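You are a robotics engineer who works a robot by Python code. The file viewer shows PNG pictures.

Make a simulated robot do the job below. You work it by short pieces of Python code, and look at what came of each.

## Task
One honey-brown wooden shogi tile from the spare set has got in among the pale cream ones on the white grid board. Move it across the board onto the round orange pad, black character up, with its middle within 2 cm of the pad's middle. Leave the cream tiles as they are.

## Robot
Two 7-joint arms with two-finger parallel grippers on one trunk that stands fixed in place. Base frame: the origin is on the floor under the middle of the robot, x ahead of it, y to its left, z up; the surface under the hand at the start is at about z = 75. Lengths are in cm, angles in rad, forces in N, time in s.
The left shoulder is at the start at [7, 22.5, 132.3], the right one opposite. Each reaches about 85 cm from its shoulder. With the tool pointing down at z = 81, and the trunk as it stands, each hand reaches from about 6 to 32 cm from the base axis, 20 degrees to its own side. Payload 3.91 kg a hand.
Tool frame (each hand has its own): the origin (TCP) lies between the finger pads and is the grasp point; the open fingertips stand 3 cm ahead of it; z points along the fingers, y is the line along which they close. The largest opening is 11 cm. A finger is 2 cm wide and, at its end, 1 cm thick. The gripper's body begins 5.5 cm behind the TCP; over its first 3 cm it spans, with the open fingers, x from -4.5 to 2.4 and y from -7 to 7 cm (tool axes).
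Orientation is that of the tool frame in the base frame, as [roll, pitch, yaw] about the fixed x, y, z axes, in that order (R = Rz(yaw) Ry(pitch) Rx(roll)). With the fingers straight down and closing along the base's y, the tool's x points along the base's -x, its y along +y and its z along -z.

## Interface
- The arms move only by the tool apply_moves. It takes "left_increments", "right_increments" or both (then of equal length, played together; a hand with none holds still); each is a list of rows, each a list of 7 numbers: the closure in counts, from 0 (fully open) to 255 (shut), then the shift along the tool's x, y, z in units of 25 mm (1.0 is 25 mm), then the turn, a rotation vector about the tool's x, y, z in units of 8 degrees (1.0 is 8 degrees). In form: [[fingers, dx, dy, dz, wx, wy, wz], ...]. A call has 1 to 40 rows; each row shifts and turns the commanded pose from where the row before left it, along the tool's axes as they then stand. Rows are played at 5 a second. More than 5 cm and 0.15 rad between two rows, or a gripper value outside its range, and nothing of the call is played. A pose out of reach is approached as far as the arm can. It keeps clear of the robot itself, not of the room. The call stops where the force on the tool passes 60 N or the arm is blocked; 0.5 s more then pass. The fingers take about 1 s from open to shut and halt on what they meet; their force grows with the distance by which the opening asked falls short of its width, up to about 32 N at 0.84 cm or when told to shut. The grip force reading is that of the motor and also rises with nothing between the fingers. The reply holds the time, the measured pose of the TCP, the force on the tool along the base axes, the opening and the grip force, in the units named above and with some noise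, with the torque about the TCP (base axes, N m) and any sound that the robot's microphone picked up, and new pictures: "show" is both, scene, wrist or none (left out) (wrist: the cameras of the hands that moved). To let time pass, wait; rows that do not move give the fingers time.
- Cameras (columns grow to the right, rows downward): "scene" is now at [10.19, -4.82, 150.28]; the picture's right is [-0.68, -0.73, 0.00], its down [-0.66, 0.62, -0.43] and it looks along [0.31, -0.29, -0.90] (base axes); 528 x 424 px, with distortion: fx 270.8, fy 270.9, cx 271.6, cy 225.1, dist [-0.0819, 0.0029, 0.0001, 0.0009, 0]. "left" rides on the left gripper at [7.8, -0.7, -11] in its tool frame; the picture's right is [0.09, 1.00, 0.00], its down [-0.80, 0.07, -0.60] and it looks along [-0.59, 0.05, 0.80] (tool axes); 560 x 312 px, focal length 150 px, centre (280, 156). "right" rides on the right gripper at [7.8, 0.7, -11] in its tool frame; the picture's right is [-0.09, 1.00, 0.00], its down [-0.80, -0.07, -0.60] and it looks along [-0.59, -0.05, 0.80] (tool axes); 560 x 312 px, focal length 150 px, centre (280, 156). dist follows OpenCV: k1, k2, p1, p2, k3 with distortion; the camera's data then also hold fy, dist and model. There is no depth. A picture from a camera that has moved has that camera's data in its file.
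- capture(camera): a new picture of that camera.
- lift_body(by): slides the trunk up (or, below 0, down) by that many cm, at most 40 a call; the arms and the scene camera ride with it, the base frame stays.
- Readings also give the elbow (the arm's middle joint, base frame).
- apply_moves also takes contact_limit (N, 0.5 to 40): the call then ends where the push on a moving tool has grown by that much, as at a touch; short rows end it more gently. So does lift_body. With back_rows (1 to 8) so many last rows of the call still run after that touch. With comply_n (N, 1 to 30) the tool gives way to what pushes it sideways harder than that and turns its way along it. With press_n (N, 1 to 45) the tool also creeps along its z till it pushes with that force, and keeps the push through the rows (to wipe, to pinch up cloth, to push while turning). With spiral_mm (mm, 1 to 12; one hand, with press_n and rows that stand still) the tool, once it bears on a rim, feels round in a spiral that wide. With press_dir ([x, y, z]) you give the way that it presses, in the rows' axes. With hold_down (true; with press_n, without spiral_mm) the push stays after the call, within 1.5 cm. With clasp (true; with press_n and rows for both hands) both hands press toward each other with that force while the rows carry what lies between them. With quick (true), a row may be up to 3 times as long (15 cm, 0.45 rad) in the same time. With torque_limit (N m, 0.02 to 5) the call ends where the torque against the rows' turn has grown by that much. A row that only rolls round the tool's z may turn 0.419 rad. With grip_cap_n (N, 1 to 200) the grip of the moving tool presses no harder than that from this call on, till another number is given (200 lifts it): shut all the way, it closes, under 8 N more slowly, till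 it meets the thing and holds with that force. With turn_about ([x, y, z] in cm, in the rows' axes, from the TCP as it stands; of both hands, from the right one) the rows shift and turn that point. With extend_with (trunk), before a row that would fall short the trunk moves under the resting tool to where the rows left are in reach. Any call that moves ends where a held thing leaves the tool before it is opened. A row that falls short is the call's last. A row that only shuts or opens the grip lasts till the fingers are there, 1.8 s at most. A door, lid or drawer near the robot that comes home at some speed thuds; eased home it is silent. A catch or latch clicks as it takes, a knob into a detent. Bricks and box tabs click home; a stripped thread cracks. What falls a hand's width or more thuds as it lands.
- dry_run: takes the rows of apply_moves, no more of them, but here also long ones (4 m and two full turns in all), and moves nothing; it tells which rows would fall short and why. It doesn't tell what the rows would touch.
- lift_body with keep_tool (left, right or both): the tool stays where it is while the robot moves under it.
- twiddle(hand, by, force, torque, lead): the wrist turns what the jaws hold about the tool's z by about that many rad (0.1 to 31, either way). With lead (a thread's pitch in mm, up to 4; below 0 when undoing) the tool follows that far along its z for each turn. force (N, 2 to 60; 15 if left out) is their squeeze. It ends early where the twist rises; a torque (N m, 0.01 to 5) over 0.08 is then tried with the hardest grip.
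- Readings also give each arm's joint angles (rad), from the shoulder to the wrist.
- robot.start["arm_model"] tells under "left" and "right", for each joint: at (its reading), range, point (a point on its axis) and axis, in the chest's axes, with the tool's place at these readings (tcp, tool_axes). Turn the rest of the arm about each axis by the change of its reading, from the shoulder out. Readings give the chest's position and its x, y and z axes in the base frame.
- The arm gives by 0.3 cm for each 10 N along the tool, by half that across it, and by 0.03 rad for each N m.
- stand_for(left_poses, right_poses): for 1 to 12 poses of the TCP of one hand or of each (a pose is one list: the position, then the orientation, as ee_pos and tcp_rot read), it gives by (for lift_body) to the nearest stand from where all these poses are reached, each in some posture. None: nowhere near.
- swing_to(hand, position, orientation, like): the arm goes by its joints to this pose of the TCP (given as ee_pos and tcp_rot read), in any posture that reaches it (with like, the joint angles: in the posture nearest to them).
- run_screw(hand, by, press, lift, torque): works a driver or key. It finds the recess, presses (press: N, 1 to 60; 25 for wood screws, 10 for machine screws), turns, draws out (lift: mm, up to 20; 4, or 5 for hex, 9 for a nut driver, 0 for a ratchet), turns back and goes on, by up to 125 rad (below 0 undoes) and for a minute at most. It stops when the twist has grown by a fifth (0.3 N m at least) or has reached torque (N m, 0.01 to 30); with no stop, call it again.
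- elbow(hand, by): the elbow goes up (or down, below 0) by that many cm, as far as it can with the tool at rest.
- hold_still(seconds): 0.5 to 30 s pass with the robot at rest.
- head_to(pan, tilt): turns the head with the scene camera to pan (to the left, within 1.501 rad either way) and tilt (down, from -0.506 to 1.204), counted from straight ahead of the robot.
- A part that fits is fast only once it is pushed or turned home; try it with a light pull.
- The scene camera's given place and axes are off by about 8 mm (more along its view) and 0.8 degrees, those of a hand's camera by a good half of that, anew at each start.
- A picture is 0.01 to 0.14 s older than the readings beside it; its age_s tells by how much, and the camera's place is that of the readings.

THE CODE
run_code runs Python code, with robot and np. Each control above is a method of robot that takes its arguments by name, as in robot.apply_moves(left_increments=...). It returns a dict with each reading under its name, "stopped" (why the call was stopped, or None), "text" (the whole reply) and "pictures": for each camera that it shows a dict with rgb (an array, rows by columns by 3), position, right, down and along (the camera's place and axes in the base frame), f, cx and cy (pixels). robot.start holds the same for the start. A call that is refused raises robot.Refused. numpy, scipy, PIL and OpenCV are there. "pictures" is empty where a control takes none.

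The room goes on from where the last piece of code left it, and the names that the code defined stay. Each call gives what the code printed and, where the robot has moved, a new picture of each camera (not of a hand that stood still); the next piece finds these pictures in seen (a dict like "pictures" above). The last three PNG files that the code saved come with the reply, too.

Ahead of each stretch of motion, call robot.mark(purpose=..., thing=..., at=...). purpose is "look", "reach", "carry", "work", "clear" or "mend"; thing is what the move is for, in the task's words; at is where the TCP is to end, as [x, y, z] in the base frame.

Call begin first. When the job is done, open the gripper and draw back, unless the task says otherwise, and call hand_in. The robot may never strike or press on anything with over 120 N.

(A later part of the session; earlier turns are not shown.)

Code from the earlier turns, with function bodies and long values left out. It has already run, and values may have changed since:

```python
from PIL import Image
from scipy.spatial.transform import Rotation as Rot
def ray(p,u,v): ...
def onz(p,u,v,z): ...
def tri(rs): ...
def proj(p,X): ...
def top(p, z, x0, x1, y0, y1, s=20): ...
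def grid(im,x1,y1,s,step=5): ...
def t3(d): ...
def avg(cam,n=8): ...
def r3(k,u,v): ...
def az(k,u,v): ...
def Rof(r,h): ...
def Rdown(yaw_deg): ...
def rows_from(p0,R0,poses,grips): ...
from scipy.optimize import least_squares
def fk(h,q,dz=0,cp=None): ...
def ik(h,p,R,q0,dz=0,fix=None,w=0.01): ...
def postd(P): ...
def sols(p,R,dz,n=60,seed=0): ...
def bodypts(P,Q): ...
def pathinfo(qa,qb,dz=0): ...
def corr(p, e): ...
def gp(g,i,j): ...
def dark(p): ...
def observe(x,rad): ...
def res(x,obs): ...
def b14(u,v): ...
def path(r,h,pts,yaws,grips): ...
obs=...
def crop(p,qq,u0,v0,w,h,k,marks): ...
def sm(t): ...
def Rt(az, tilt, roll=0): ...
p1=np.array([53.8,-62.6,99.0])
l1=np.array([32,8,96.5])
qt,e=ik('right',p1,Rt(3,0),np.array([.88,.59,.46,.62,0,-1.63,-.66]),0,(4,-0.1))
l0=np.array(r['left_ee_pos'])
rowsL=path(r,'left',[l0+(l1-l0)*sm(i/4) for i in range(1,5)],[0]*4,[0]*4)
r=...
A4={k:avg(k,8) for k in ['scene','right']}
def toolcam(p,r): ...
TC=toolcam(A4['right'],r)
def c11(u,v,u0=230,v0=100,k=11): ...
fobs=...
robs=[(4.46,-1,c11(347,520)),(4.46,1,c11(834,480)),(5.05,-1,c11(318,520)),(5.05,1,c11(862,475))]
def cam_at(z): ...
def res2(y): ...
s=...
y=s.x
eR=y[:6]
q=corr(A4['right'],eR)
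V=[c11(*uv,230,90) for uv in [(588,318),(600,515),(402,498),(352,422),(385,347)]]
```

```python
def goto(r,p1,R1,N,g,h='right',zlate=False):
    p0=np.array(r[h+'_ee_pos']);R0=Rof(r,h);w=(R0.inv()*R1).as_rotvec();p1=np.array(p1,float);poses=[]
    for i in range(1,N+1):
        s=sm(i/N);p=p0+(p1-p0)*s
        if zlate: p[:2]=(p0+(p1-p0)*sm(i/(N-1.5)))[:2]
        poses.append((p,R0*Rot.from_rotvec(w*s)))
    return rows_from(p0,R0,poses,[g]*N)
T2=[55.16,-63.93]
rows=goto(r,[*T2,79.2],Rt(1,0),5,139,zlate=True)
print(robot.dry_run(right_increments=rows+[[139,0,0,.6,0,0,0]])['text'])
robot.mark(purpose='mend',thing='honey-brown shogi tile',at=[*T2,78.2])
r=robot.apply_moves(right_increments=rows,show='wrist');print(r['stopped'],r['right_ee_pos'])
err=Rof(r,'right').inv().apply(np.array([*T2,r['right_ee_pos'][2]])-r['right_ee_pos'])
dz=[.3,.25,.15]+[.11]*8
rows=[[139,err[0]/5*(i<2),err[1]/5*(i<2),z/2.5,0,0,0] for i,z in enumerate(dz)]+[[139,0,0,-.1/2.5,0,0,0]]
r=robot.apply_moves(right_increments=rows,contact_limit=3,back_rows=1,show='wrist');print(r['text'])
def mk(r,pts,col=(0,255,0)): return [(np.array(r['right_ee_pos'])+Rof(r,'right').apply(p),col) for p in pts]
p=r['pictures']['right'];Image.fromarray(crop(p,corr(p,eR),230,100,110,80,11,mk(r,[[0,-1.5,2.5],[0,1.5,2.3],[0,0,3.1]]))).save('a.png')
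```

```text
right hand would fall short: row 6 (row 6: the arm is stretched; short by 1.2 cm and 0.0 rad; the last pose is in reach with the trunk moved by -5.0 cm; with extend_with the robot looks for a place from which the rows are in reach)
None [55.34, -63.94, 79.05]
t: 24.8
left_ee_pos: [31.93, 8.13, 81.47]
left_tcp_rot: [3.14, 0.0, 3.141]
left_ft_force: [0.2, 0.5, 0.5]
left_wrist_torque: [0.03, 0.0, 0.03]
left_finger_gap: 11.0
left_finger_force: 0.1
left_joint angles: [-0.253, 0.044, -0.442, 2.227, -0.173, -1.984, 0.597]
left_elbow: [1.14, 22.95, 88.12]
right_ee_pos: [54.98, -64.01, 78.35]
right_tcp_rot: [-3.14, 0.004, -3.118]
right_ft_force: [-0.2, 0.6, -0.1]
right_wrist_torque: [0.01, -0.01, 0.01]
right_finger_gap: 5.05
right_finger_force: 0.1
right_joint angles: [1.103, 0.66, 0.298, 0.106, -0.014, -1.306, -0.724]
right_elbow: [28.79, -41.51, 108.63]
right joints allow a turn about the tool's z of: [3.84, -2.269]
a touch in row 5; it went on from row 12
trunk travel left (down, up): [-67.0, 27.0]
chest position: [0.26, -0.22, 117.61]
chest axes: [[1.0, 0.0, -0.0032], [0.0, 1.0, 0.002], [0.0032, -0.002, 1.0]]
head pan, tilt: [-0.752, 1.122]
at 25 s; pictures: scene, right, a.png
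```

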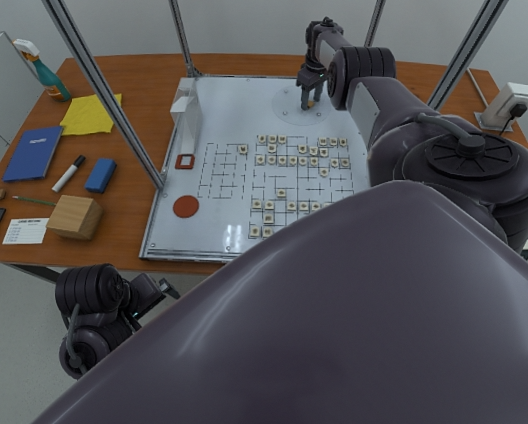

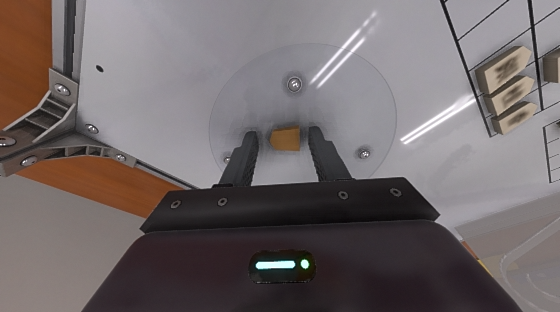

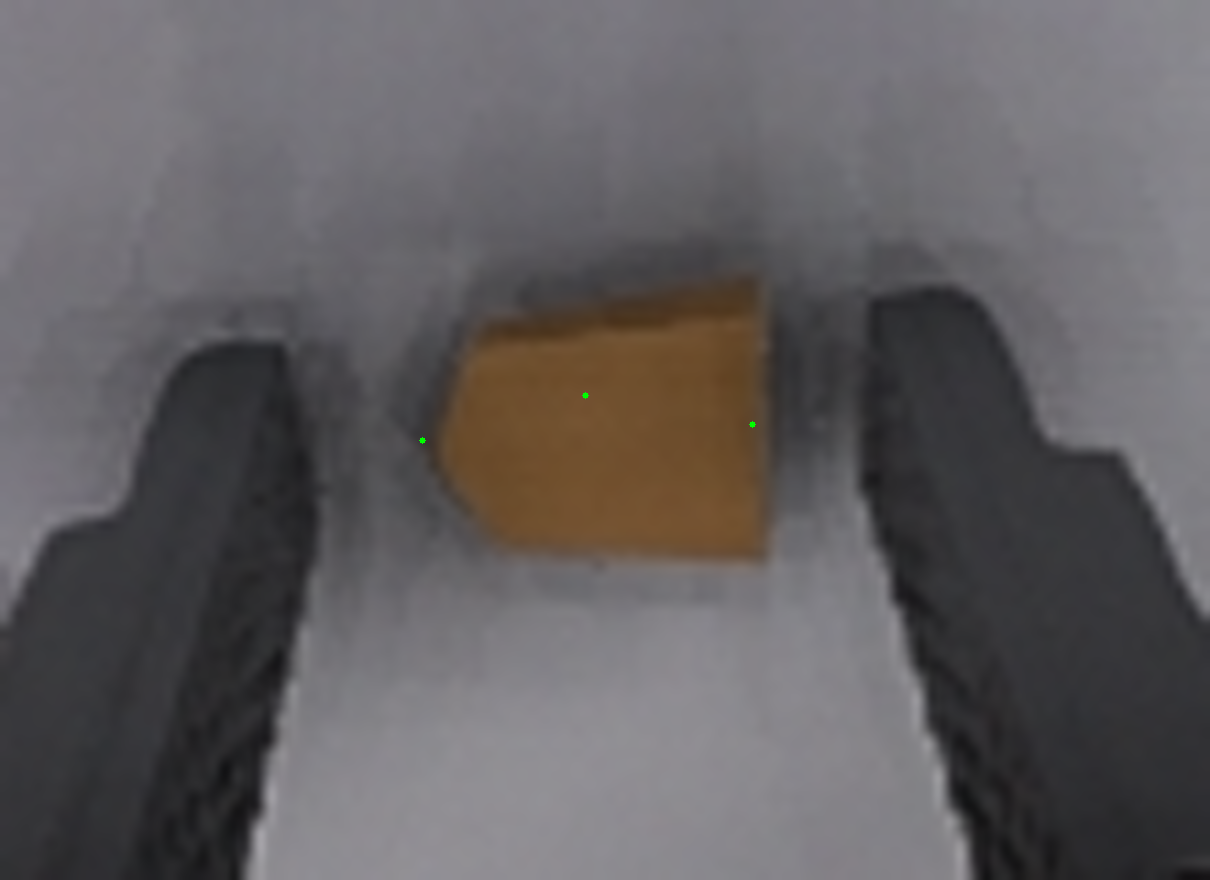

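```python
robot.mark(purpose='mend',thing='honey-brown shogi tile',at=[55.0,-64.0,78.3])
r=robot.apply_moves(right_increments=[[192,0,.1/2.5,0,0,0,0],[192,0,0,0,0,0,0]],grip_cap_n=5,show='wrist')
def brief(r): print({k:r.get(k) for k in['t','stopped','right_ee_pos','right_tcp_rot','right_finger_gap','right_finger_force','right_ft_force','right_mean force','right_joint angles','right_elbow']})
brief(r)
def shot(r,name,pts=[]):
    p=r['pictures']['right'];Image.fromarray(crop(p,corr(p,eR),230,100,110,80,11,mk(r,pts))).save(name)
shot(r,'a.png')
```

```text
{'t': 27.6, 'stopped': None, 'right_ee_pos': [55.1, -63.98, 78.45], 'right_tcp_rot': [3.141, -0.003, -3.118], 'right_finger_gap': 2.97, 'right_finger_force': 8.0, 'right_ft_force': [0.7, 0.2, -0.3], 'right_mean force': None, 'right_joint angles': [1.079, 0.651, 0.312, 0.15, -0.005, -1.333, -0.731], 'right_elbow': [28.45, -41.04, 108.13]}
at 28 s; pictures: scene, right, a.png
```

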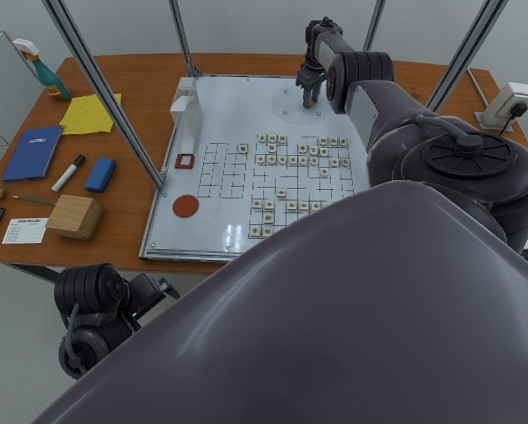

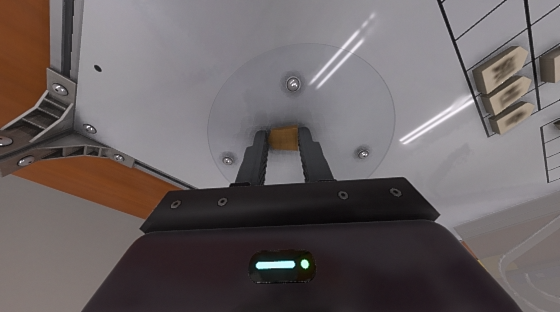

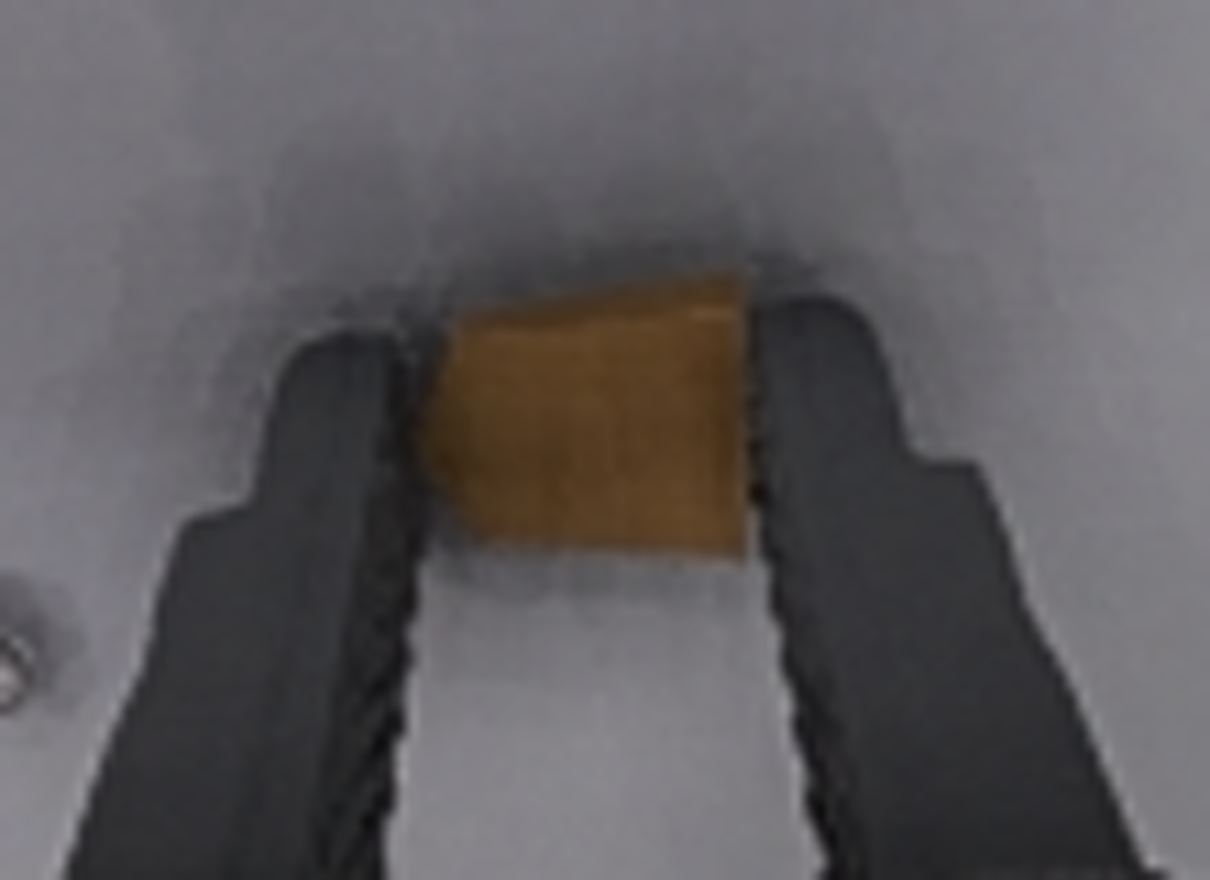

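```python
c=robot.capture(camera='right');print(c['text']);print(c.keys())
r2=robot.hold_still(seconds=0.5);brief(r2)
p=avg('right',6);Image.fromarray(crop(p,corr(p,eR),260,115,50,45,24,[])).save('a.png')
```

```text
taken
dict_keys(['stopped', 'text', 'taken', 'pictures'])
{'t': 28.1, 'stopped': None, 'right_ee_pos': [55.1, -63.99, 78.45], 'right_tcp_rot': [3.141, -0.003, -3.12], 'right_finger_gap': 2.97, 'right_finger_force': 7.2, 'right_ft_force': [-0.4, 0.3, -0.5], 'right_mean force': [-0.02, 0.32, -0.08], 'right_joint angles': [1.08, 0.651, 0.312, 0.15, -0.005, -1.333, -0.731], 'right_elbow': [28.45, -41.04, 108.13]}
at 28 s; pictures: scene, a.png
```

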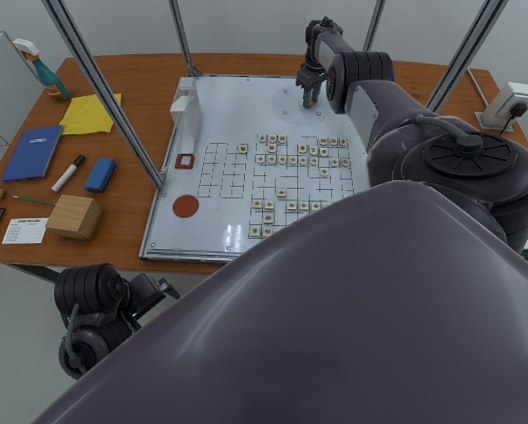

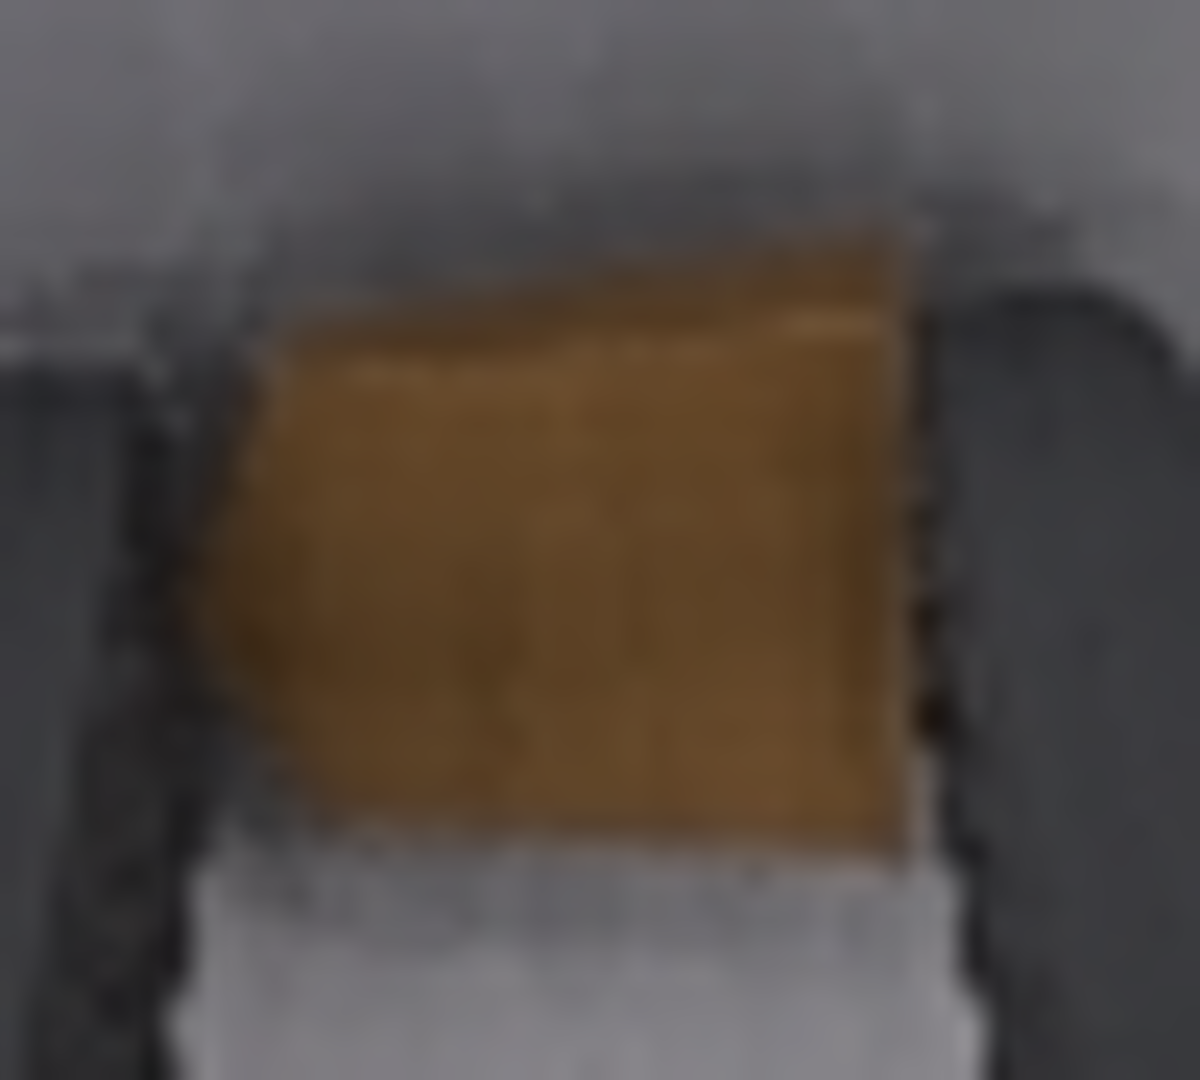

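```python
robot.mark(purpose='mend',thing='honey-brown shogi tile',at=[55.1,-64.0,78.27])
rows=[[172,0,0,0,0,0,0]]*2+[[172,0,0,.05/2.5,0,0,0]]*5
r=robot.apply_moves(right_increments=rows,contact_limit=1.8,show='wrist');brief(r);print(r['text'][-400:])
shot(r,'a.png')
```

```text
{'t': 30.4, 'stopped': "stopped in row 7 (right hand): the force on the tool changed by as much as was asked; the commanded pose now lies on the row's line, as far along as the tool got", 'right_ee_pos': [55.01, -64.0, 78.32], 'right_tcp_rot': [-3.139, 0.006, -3.119], 'right_finger_gap': 3.61, 'right_finger_force': 0.4, 'right_ft_force': [-1.3, 0.7, 0.7], 'right_mean force': None, 'right_joint angles': [1.087, 0.654, 0.305, 0.126, -0.016, -1.311, -0.723], 'right_elbow': [28.23, -41.18, 108.57]}
a turn about the tool's z of: [3.84, -2.269]
trunk travel left (down, up): [-67.3, 26.7]
chest position: [0.28, -0.2, 117.63]
chest axes: [[1.0, 0.0001, -0.0031], [0.0, 1.0, 0.0019], [0.0031, -0.0019, 1.0]]
head pan, tilt: [-0.752, 1.122]
stopped in row 7 (right hand): the force on the tool changed by as much as was asked; the commanded pose now lies on the row's line, as far along as the tool got
at 30 s; pictures: scene, right, a.png
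```

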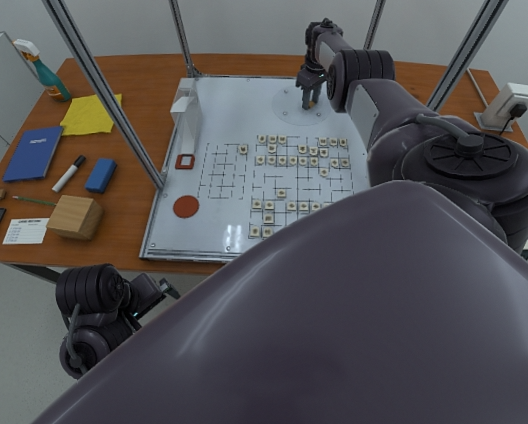

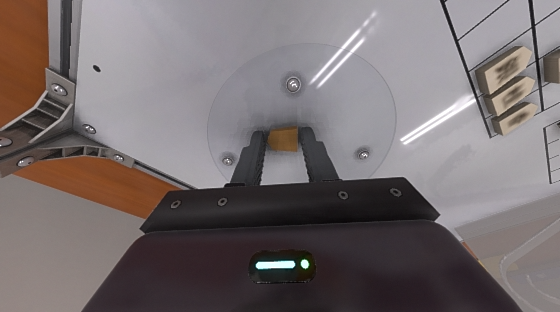

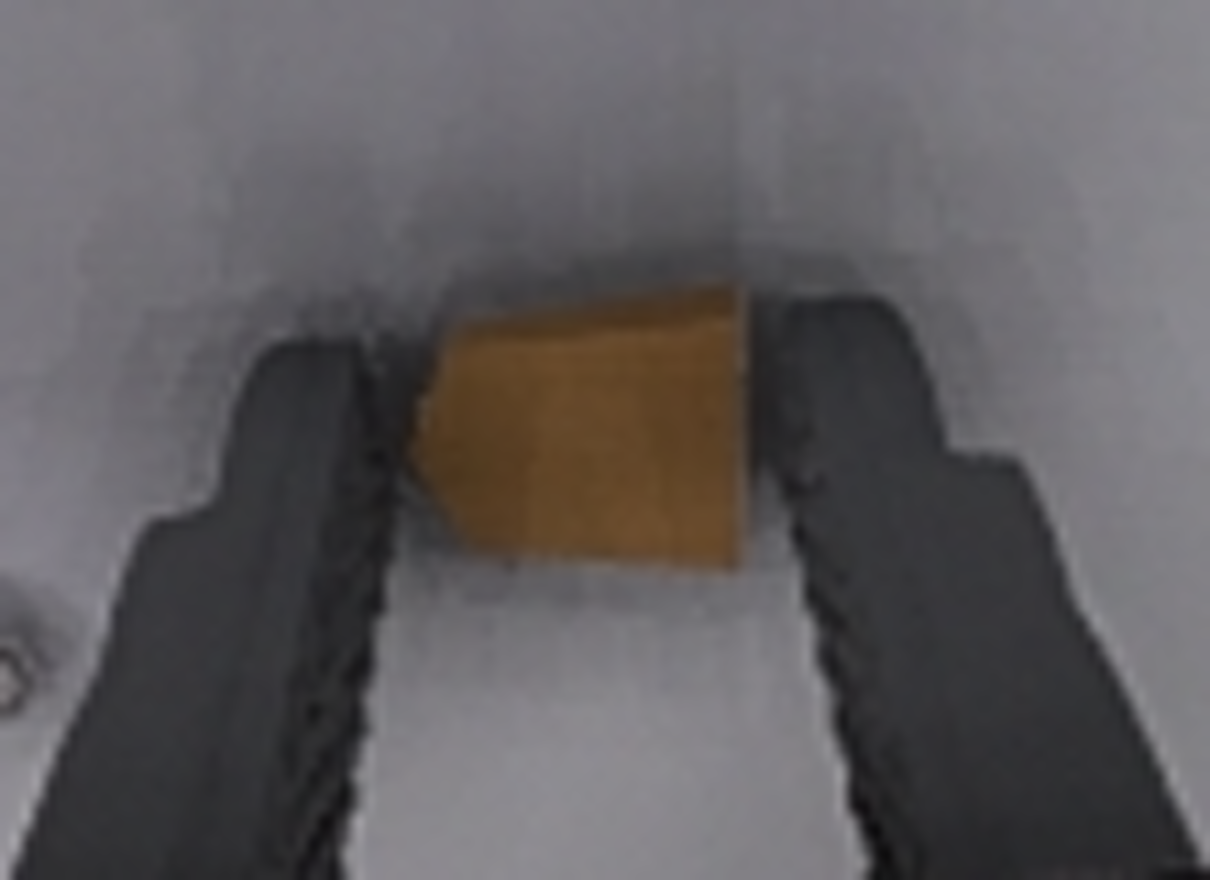

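```python
robot.mark(purpose='mend',thing='honey-brown shogi tile',at=[55.0,-64.0,79.5])
r=robot.apply_moves(right_increments=[[190,0,0,0,0,0,0]],grip_cap_n=5,show='wrist');brief(r);shot(r,'a.png')
if r['right_finger_force']>1.5 and r['right_finger_gap']>2.88:
    r=robot.apply_moves(right_increments=[[190,0,0,-z/2.5,0,0,0] for z in(.2,.35,.4,.25)],show='wrist');brief(r);shot(r,'b.png')
```

```text
{'t': 31.8, 'stopped': None, 'right_ee_pos': [55.01, -64.02, 78.32], 'right_tcp_rot': [-3.139, 0.006, -3.119], 'right_finger_gap': 3.03, 'right_finger_force': 4.1, 'right_ft_force': [-0.3, 0.3, -0.1], 'right_mean force': [0.12, 0.07, 0.27], 'right_joint angles': [1.089, 0.654, 0.307, 0.124, -0.012, -1.311, -0.724], 'right_elbow': [28.23, -41.18, 108.57]}
{'t': 33.2, 'stopped': None, 'right_ee_pos': [54.92, -63.73, 79.58], 'right_tcp_rot': [-3.138, 0.008, -3.117], 'right_finger_gap': 3.03, 'right_finger_force': 4.2, 'right_ft_force': [-0.5, 0.1, 0.1], 'right_mean force': None, 'right_joint angles': [0.948, 0.618, 0.389, 0.375, -0.042, -1.44, -0.696], 'right_elbow': [27.55, -40.6, 105.04]}
at 33 s; pictures: scene, right, a.png, b.png
```

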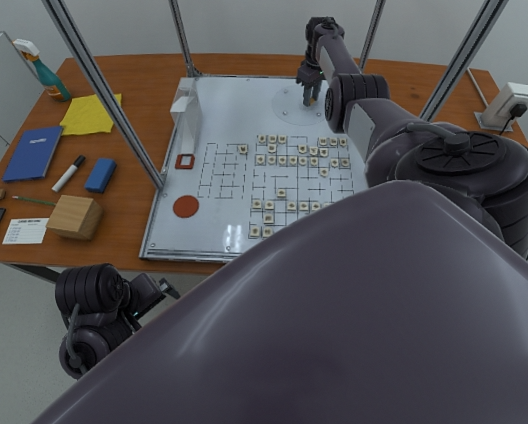

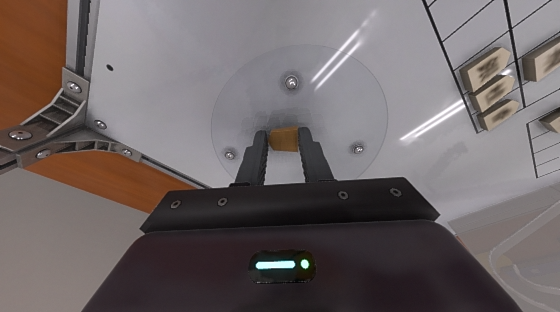

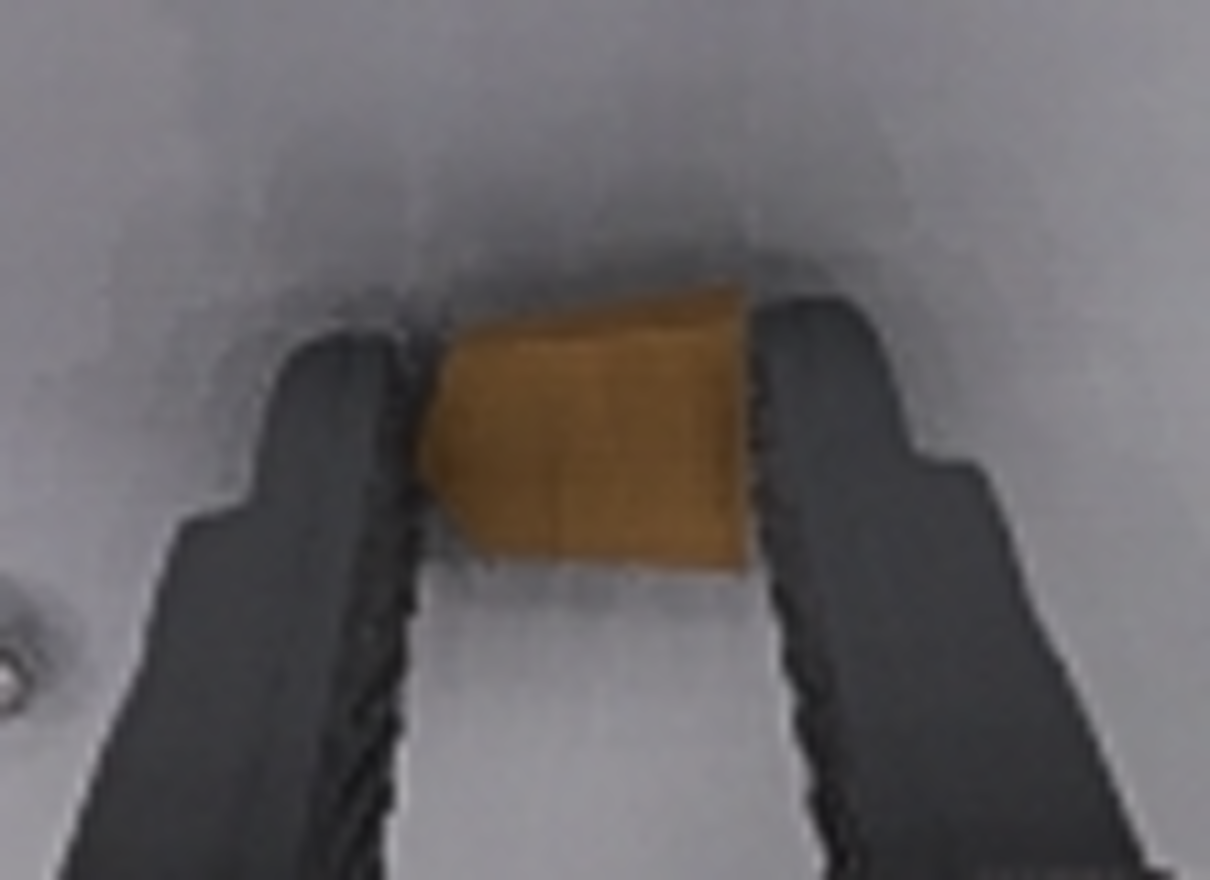

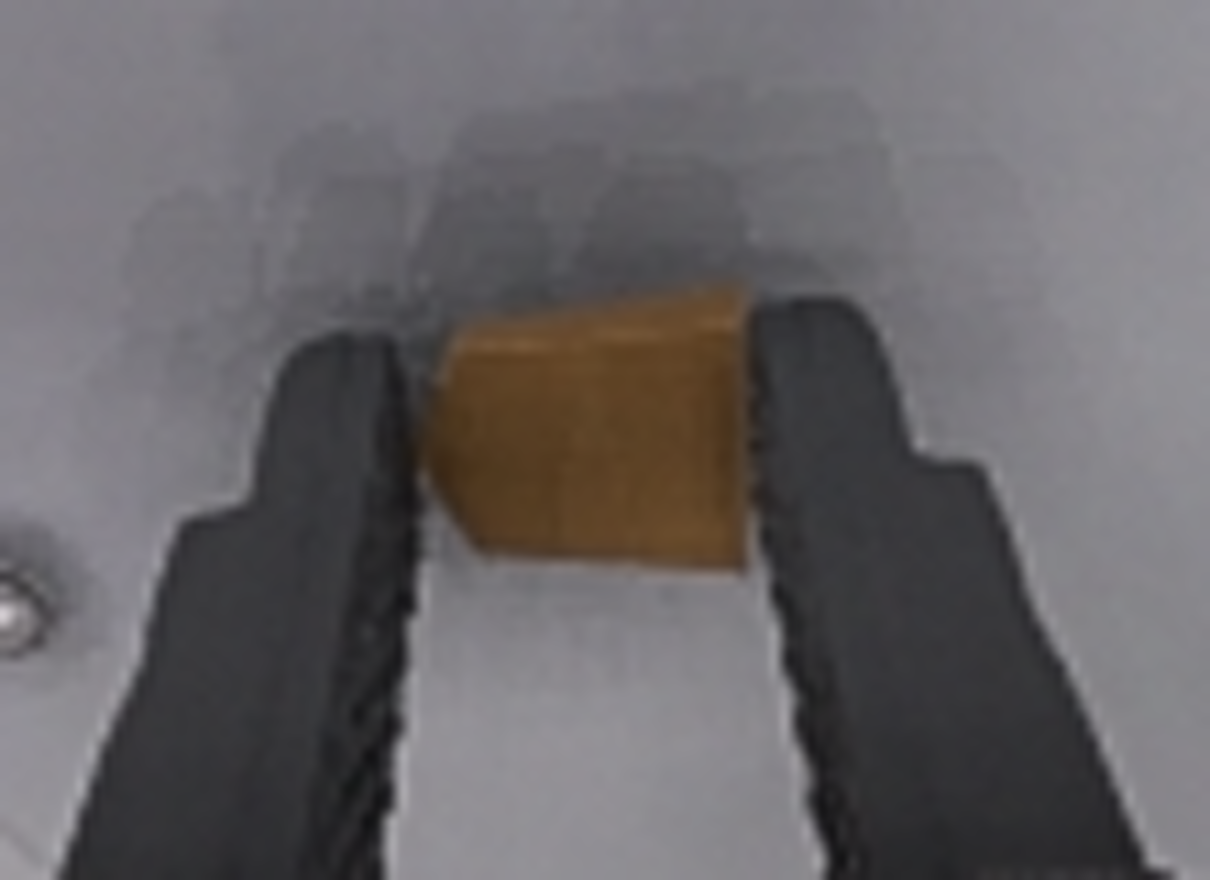

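```python
DZ=-14.7;PC=np.array([50.5,-12.3])
def tcp_for(R,ptool,X): return np.array(X)-R.apply(ptool)
for a in (-15,0,13,25):
    print('az',a)
    R1=Rt(a,61);p1=tcp_for(R1,[-.94,0,3],[*PC,75.2])
    q,e=ik('right',p1,R1,np.array([-.4,.06,-.19,1.96,0,-.55,0]),DZ);P,_=fk('right',q,DZ);print('  grasp',p1,q,round(e,2),P[3])
    for ro in (180,-180):
        qq=q.copy()
        for s in np.linspace(0,1,7)[1:]:
            R2=Rt(a,61-7*s,ro*s);p2=tcp_for(R2,[0,0,3],[*PC,76+4*np.sin(np.pi*s)]);qq,e=ik('right',p2,R2,qq,DZ)
        print('   roll',ro,qq,round(e,2),fk('right',qq,DZ)[0][3],'cam side y',Rt(a,57,ro/2).apply([1,0,0])[1].round(1))
```

```text
az -15
  grasp [ 47.53 -11.5   75.83] [-0.4  -0.29 -0.36  1.8   0.64 -0.24 -0.32] 0.0 [ -2.44 -13.11  90.58]
   roll 180 [-0.37 -0.4  -0.33  1.88  0.69 -0.41  2.65] 0.0 [ -1.21 -10.08  91.41] cam side y 1.0
   roll -180 [ 0.14  0.36 -1.06  1.8   1.23 -0.91 -3.  ] 0.0 [ 11.89 -31.27  89.31] cam side y -1.0
az 0
  grasp [ 47.42 -12.3   75.83] [-0.43 -0.08 -0.3   1.9   0.34 -0.39 -0.19] 0.0 [ -3.89 -19.44  89.71]
   roll 180 [-0.44 -0.4  -0.15  1.98  0.26 -0.57  2.63] 0.0 [ -2.98 -10.39  91.88] cam side y 1.0
   roll -180 [ 0.14  0.65 -1.05  1.95  0.72 -0.9  -2.62] 0.0 [ 11.44 -39.22  93.11] cam side y -1.0
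az 13
  grasp [ 47.5  -12.99  75.83] [-0.43  0.08 -0.2   1.93 -0.01 -0.44 -0.01] 0.0 [ -3.65 -24.33  89.53]
   roll 180 [-0.41 -0.4   0.05  2.   -0.17 -0.7   2.71] 0.0 [ -2.29 -10.76  91.45] cam side y 1.0
   roll -180 [ 0.14  0.83 -0.96  2.    0.29 -0.75 -2.37] 0.0 [ 11.01 -43.4   96.5 ] cam side y -1.0
az 25
  grasp [ 47.71 -13.6   75.83] [-0.37  0.21 -0.1   1.91 -0.33 -0.4   0.15] 0.0 [ -1.92 -28.5   89.53]
   roll 180 [-0.3  -0.4   0.28  1.96 -0.63 -0.8   2.84] 0.0 [  0.59 -11.17  90.44] cam side y 0.9
   roll -180 [ 0.08  0.89 -0.79  1.98 -0.02 -0.55 -2.31] 0.0 [  9.98 -44.84  97.85] cam side y -0.9
at 33 s; pictures: none, as the robot has not moved
```

```python
p0=np.array(r['right_ee_pos']);R0=Rof(r,'right');R1=Rt(8,0);w=(R0.inv()*R1).as_rotvec();N=27;poses=[]
for i in range(1,N+1):
    s=sm(i/(N-1));xy=p0[:2]+(PC-p0[:2])*s;xy[0]-=1.5*np.sin(np.pi*s)
    z=p0[2]+(81.2-p0[2])*sm(i/6)+(79.6-81.2)*sm((i-21)/6)
    poses.append(([*xy,z],R0*Rot.from_rotvec(w*s)))
rows=rows_from(p0,R0,poses,[190]*N)
d=robot.dry_run(right_increments=rows+[[190,0,0,.6,0,0,0]]);print(d['text'])
if d['text'].strip()=='every row is in reach':
    robot.mark(purpose='carry',thing='honey-brown shogi tile',at=[*map(float,PC),78.3])
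    r=robot.apply_moves(right_increments=rows,show='wrist');brief(r);shot(r,'a.png')
```

```text
right hand would fall short: row 14, 15, 16, 17, 18, 19, 20, 21, 22, 23, 24, 25 (row 14: the arm would meet the robot's body; short by 2.6 cm and 0.0 rad; another posture of the arm reaches the last pose; with extend_with the robot looks for a place from which the rows are in reach)
at 33 s; pictures: scene
```

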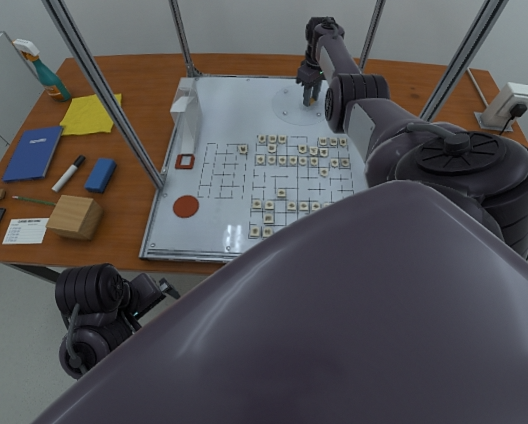

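```python
poses=[]
for i in range(1,N+1):
    s=sm(i/(N-1));xy=p0[:2]+(PC-p0[:2])*s;xy[0]-=1.0*np.sin(np.pi*s)
    z=p0[2]+(81.2-p0[2])*sm(i/6)+(79.4-81.2)*sm((i-20)/7)
    lean=12*sm((i-4)/9)*(1-sm((i-19)/8))
    poses.append(([*xy,z],Rt(1.4+6.6*s,lean)))
rows=rows_from(p0,R0,poses,[190]*N)
d=robot.dry_run(right_increments=rows+[[190,0,0,.55,0,0,0]]);print(d['text'])
if d['text'].strip()=='every row is in reach':
    robot.mark(purpose='carry',thing='honey-brown shogi tile',at=[*map(float,PC),78.3])
    r=robot.apply_moves(right_increments=rows,show='wrist');brief(r);shot(r,'a.png')
```

```text
right hand would fall short: row 17, 18, 19, 20, 21, 22, 23, 24, 25, 26 (row 17: the arm would meet the robot's body; short by 0.7 cm and 0.0 rad; another posture of the arm reaches the last pose; with extend_with the robot looks for a place from which the rows are in reach)
at 33 s; pictures: scene
```

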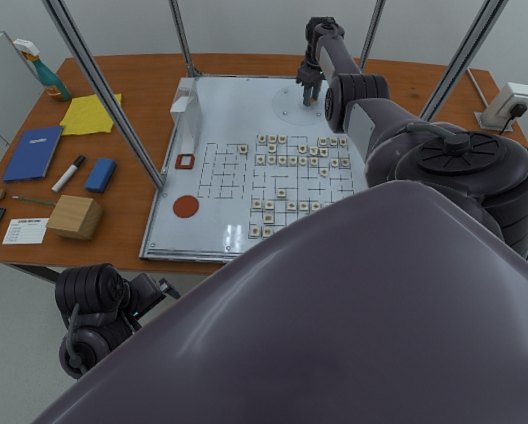

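```python
def trace(q,poses,dz,every=3):
    for i,(p,R) in enumerate(poses):
        q,e=ik('right',np.array(p),R,q,dz)
        if i%every==0 or i==len(poses)-1: P,_=fk('right',q,dz);print('   ',i+1,q,round(e,2),P[3])
    return q
trace(np.array(r['right_joint angles']),poses,DZ)
def mkposes(L,yaw1,zc=81.2,bow=1.0):
    poses=[]
    for i in range(1,N+1):
        s=sm(i/(N-1));xy=p0[:2]+(PC-p0[:2])*s;xy[0]-=bow*np.sin(np.pi*s)
        z=p0[2]+(zc-p0[2])*sm(i/6)+(79.4-zc)*sm((i-20)/7)
        lean=L*sm((i-4)/9)*(1-sm((i-19)/8))
        poses.append(([*xy,z],Rot.from_euler('y',-lean,degrees=True)*Rt(1.4+(yaw1-1.4)*s,0)))
    return poses
for L,yw,zc,bow in[(0,8,80.3,0),(25,8,81.2,0),(0,-45,81.2,0),(0,60,81.2,0),(12,8,81.2,-2)]:
    print(L,yw,zc,bow,robot.dry_run(right_increments=rows_from(p0,R0,mkposes(L,yw,zc,bow),[190]*N)+[[190,0,0,.55,0,0,0]])['text'][:190])
```

```text
1 [ 1.01  0.63  0.35  0.27 -0.03 -1.4  -0.7 ] 0.0 [ 28.12 -40.71 106.67]
    4 [ 0.78  0.52  0.46  0.7  -0.03 -1.6  -0.68] 0.0 [ 26.26 -37.98 100.65]
    7 [ 0.58  0.35  0.53  1.1  -0.01 -1.72 -0.67] 0.0 [ 23.7  -33.56  95.29]
    10 [ 0.41  0.15  0.54  1.44  0.02 -1.75 -0.64] 0.0 [ 20.31 -27.91  91.25]
    13 [ 0.27  0.02  0.41  1.68  0.06 -1.74 -0.54] 0.0 [ 16.58 -23.73  89.16]
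    16 [ 0.16 -0.01  0.18  1.79  0.1  -1.75 -0.38] 0.0 [ 13.79 -22.41  88.33]
    19 [ 0.13  0.   -0.04  1.83  0.13 -1.75 -0.21] 0.0 [ 12.78 -22.38  88.11]
    22 [ 0.18  0.01 -0.21  1.77  0.16 -1.8  -0.07] 0.0 [ 14.29 -22.25  88.45]
    25 [ 0.25 -0.02 -0.28  1.65  0.16 -1.87 -0.02] 0.0 [ 16.34 -21.29  89.07]
    27 [ 0.27 -0.03 -0.28  1.61  0.16 -1.89 -0.02] 0.0 [ 16.83 -21.06  89.24]
0 8 80.3 0 right hand would fall short: row 14, 15, 16, 17, 18, 19, 20, 21, 22, 23, 24, 25 (row 14: the arm would meet the robot's body; short by 0.9 cm and 0.0 rad; another posture of the arm reaches 
25 8 81.2 0 right hand would fall short: row 23, 25, 26 (row 23: the arm would meet the robot's body; short by 1.4 cm and 0.087 rad; another posture of the arm reaches the last pose; with extend_with th
0 -45 81.2 0 right hand would fall short: row 11, 12, 13, 14, 15, 16, 17, 18, 19, 20, 21, 22, 23, 24, 25 (row 11: the arm would meet the robot's body; short by 2.9 cm and 0.052 rad; another posture of th
0 60 81.2 0 every row is in reach
12 8 81.2 -2 right hand would fall short: row 18, 19, 20, 21, 22, 23, 24, 25, 26 (row 18: the arm would meet the robot's body; short by 2.2 cm and 0.0 rad; another posture of the arm reaches the last pos
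at 33 s; pictures: scene
```

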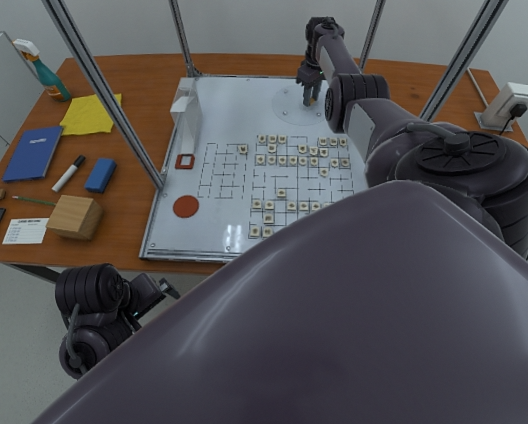

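```python
M=np.array([52.8,-51.0,81.2]);N=10;poses=[]
for i in range(1,N+1):
    s=sm(i/N);poses.append(([*(p0+(M-p0)*s)[:2],p0[2]+(81.2-p0[2])*sm(i/5)],Rt(1.4+6.6*s,0)))
rows=rows_from(p0,R0,poses,[190]*N)
d=robot.dry_run(right_increments=rows);print(d['text'])
if d['text'].strip()=='every row is in reach':
    robot.mark(purpose='carry',thing='honey-brown shogi tile',at=[*map(float,PC),78.3])
    r=robot.apply_moves(right_increments=rows);brief(r)
    if r['stopped'] is None:
        r=robot.lift_body(by=13,keep_tool='right');brief(r);print(r['chest position'])
        p0=np.array(r['right_ee_pos']);R0=Rof(r,'right');N=20
        poses=[([*(p0[:2]+(PC-p0[:2])*sm(i/(N-1))),81.2+(79.5-81.2)*sm((i-14)/6)],Rt(8,0)) for i in range(1,N+1)]
        rows=rows_from(p0,R0,poses,[190]*N)
        d=robot.dry_run(right_increments=rows+[[190,0,0,.55,0,0,0]]);print(d['text'])
        if d['text'].strip()=='every row is in reach' and r['right_finger_gap']>2.95:
            r=robot.apply_moves(right_increments=rows,show='wrist');brief(r);shot(r,'a.png')
```

```text
every row is in reach
{'t': 36.0, 'stopped': None, 'right_ee_pos': [52.74, -51.14, 81.22], 'right_tcp_rot': [3.138, -0.003, -3.008], 'right_finger_gap': 3.03, 'right_finger_force': 4.6, 'right_ft_force': [0.3, -0.4, 0.8], 'right_mean force': None, 'right_joint angles': [0.518, 0.295, 0.499, 1.222, -0.065, -1.813, -0.646], 'right_elbow': [22.36, -32.02, 93.69]}
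{'t': 38.6, 'stopped': None, 'right_ee_pos': [52.76, -51.16, 81.2], 'right_tcp_rot': [3.138, -0.003, -3.006], 'right_finger_gap': 3.03, 'right_finger_force': 4.6, 'right_ft_force': [0.0, -0.9, 0.3], 'right_mean force': None, 'right_joint angles': [0.513, 0.302, 0.48, 0.857, -0.031, -1.445, -0.667], 'right_elbow': [22.55, -32.07, 106.58]}
[0.45, -0.2, 130.81]
every row is in reach
{'t': 43.6, 'stopped': None, 'right_ee_pos': [50.55, -12.37, 79.52], 'right_tcp_rot': [-3.136, 0.003, -2.998], 'right_finger_gap': 3.03, 'right_finger_force': 4.4, 'right_ft_force': [0.8, 0.5, 0.1], 'right_mean force': None, 'right_joint angles': [0.216, -0.065, -0.264, 1.307, 0.253, -1.529, -0.124], 'right_elbow': [15.58, -20.01, 102.16]}
at 44 s; pictures: scene, right, left, a.png
```

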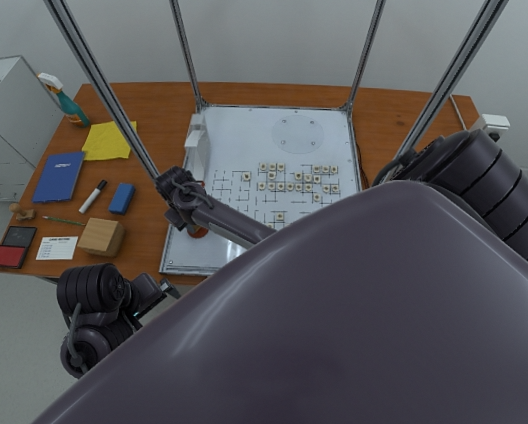

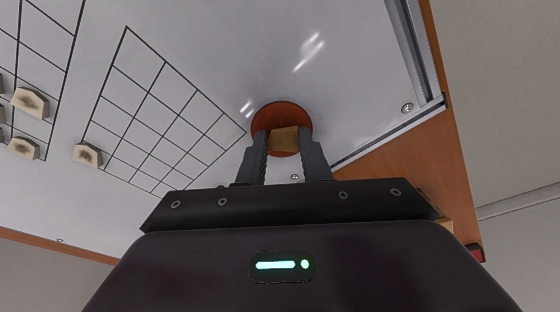

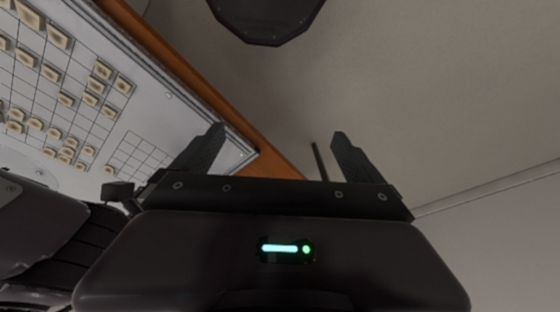

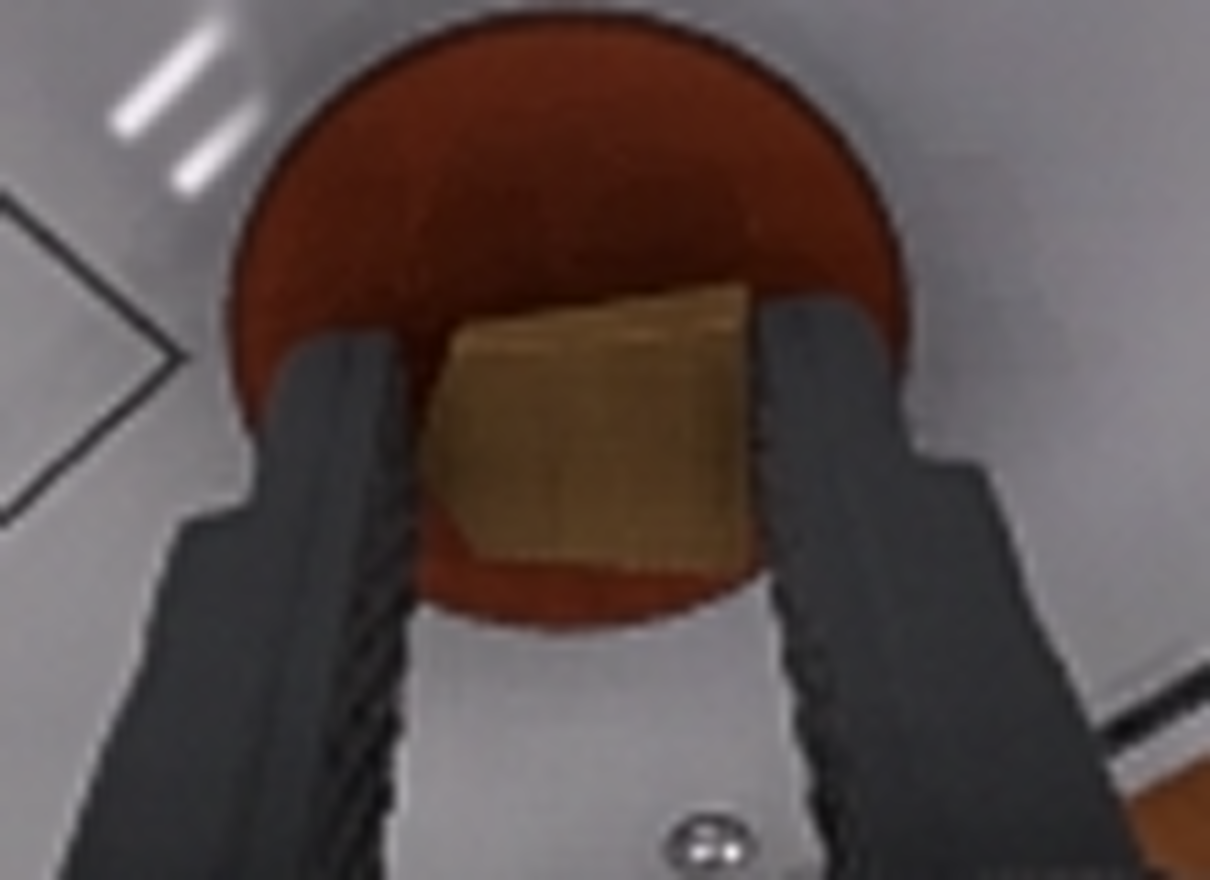

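```python
p=avg('right',6);q=corr(p,eR)
E=[(570,22),(370,85),(243,290),(250,420),(460,613),(570,630),(700,605),(897,310),(780,95)]
for z in(75.1,75.25):
    pts=np.array([onz(q,*c11(*uv),z)[:2] for uv in E]);f=least_squares(lambda a:np.linalg.norm(pts-a[:2],axis=1)-a[2],[50,-12,3]);print(z,f.x,f.fun)
PAD=f.x[:2]
robot.mark(purpose='carry',thing='honey-brown shogi tile',at=[50.55,-12.37,78.2])
dz=[.4,.35,.2]+[.09]*8
r=robot.apply_moves(right_increments=[[190,0,0,z/2.5,0,0,0] for z in dz],contact_limit=2);brief(r)
if r['right_ee_pos'][2]<78.45:
    r=robot.apply_moves(right_increments=[[155,0,0,0,0,0,0]],show='wrist');brief(r);shot(r,'a.png')
```

```text
75.1 [ 50.65 -12.43   3.33] [ 0.04  0.   -0.05  0.01  0.    0.01  0.01 -0.03  0.  ]
75.25 [ 50.57 -12.44   3.3 ] [ 0.04  0.   -0.05  0.01  0.    0.01  0.01 -0.03  0.  ]
{'t': 45.6, 'stopped': "stopped in row 8 (right hand): the force on the tool changed by as much as was asked; the commanded pose now lies on the row's line, as far along as the tool got", 'right_ee_pos': [50.4, -12.24, 78.31], 'right_tcp_rot': [-3.136, 0.003, -2.998], 'right_finger_gap': 3.03, 'right_finger_force': 4.6, 'right_ft_force': [0.6, -0.3, -0.4], 'right_mean force': None, 'right_joint angles': [0.218, -0.073, -0.258, 1.269, 0.248, -1.492, -0.124], 'right_elbow': [15.49, -19.74, 102.18]}
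{'t': 46.4, 'stopped': None, 'right_ee_pos': [50.35, -12.2, 78.31], 'right_tcp_rot': [-3.136, 0.001, -2.998], 'right_finger_gap': 4.34, 'right_finger_force': 0.1, 'right_ft_force': [-0.4, -0.4, -0.5], 'right_mean force': [0.07, 0.02, 0.02], 'right_joint angles': [0.218, -0.073, -0.257, 1.269, 0.248, -1.494, -0.126], 'right_elbow': [15.47, -19.57, 101.97]}
at 46 s; pictures: scene, right, a.png
```

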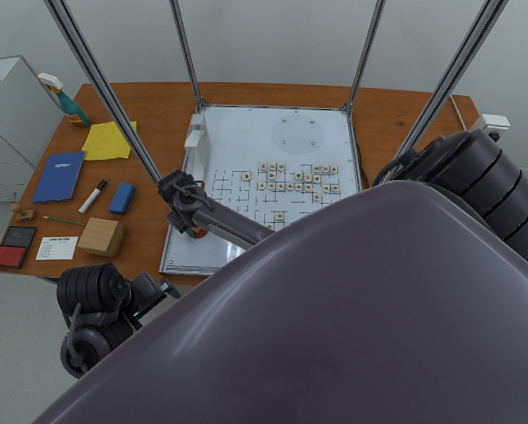

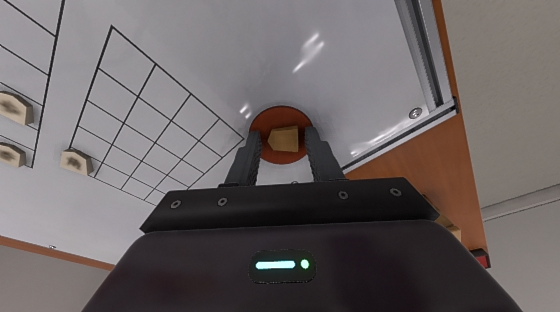

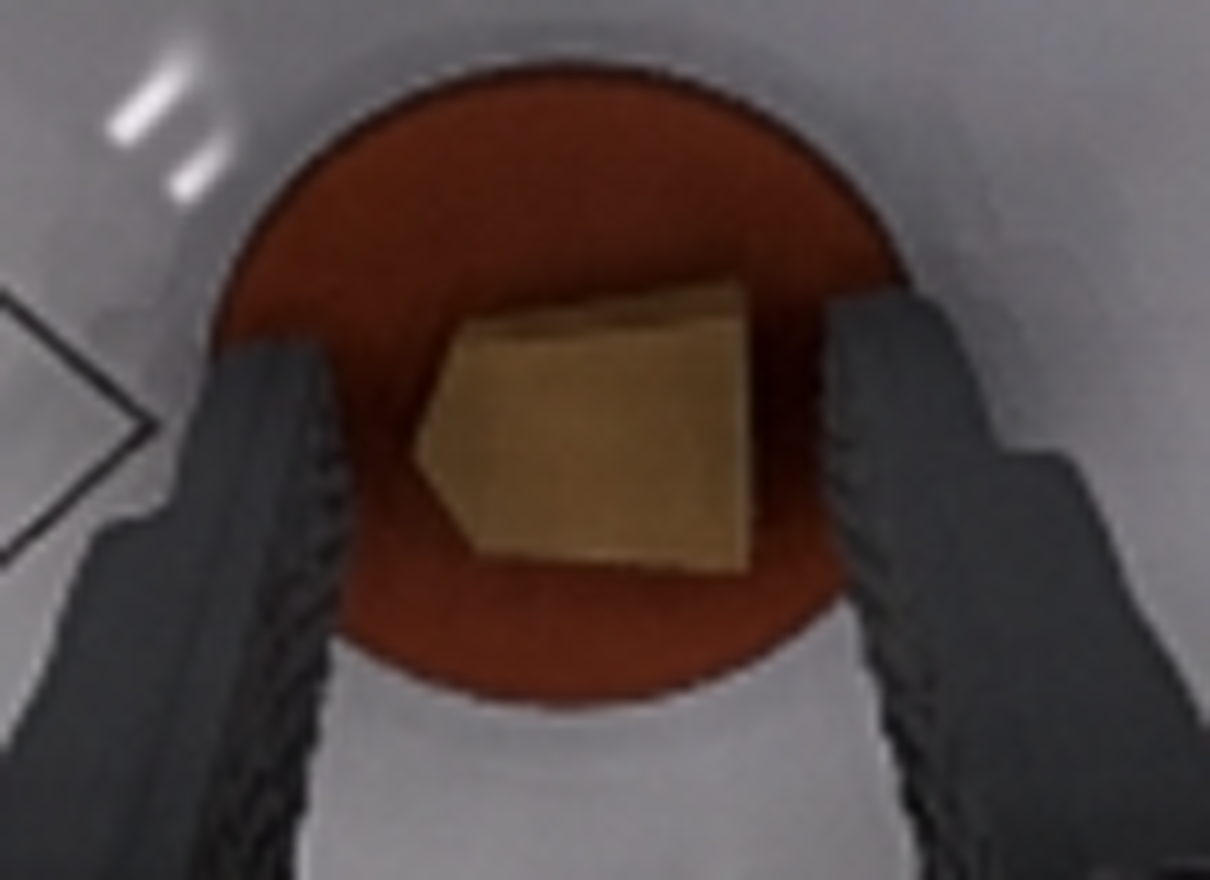

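```python
p=avg('right',6);q=corr(p,eR)
Wb=[onz(q,*c11(*uv),76.13) for uv in[(747,316),(750,572)]];Wt=onz(q,*c11(415,447),75.75);print(Wb,Wt)
TB=(Wb[0]+Wb[1])/2;TM=(TB+Wt)/2;dB=Wb[1]-Wb[0];print('mid',TM,'base dir',np.degrees(np.arctan2(dB[1],dB[0])),'axis',np.degrees(np.arctan2(*(TB-Wt)[1::-1]))-90)
AZ=8.0;OUT=np.array([np.cos(np.radians(AZ)),np.sin(np.radians(AZ)),0]);ZP=75.3
CORN=np.array([-.94,0,3])
p0=np.array(r['right_ee_pos']);R0=Rof(r,'right');c0=p0+R0.apply(CORN);c1=np.r_[TM[:2],ZP+0.7]+0.2*OUT
N=13;poses=[]
for i in range(1,N+1):
    s=sm((i-.5)/(N-.5));R=Rt(AZ,61*s);c=c0+(c1-c0)*sm(i/N);c[2]+=1.2*np.sin(np.pi*(i/N)**.6)
    poses.append((c-R.apply(CORN),R))
rows=rows_from(p0,R0,poses,[155]*N)
d=robot.dry_run(right_increments=rows);print(d['text'])
trace(np.array(r['right_joint angles']),poses,-1.5)
```

```text
[array([ 49.08, -10.8 ,  76.13]), array([ 51.66, -10.46,  76.13])] [ 50.72 -13.6   75.75]
mid [ 50.55 -12.12  75.94] base dir 7.507672654592955 axis 6.750157957069504
every row is in reach
    1 [ 0.22 -0.07 -0.25  1.28  0.25 -1.51 -0.13] 0.0 [ 15.38 -19.69 102.07]
    4 [ 0.07 -0.05 -0.26  1.46  0.25 -1.33 -0.13] 0.0 [ 10.89 -20.27 101.07]
    7 [-0.17 -0.05 -0.22  1.61  0.17 -0.88 -0.11] 0.0 [  3.76 -20.59 100.96]
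    10 [-0.3  -0.01 -0.22  1.57  0.1  -0.36 -0.06] 0.0 [ -0.06 -21.57 101.58]
    13 [-0.31 -0.   -0.22  1.48  0.09 -0.1  -0.04] 0.0 [ -0.38 -21.84 101.65]
at 46 s; pictures: scene
```

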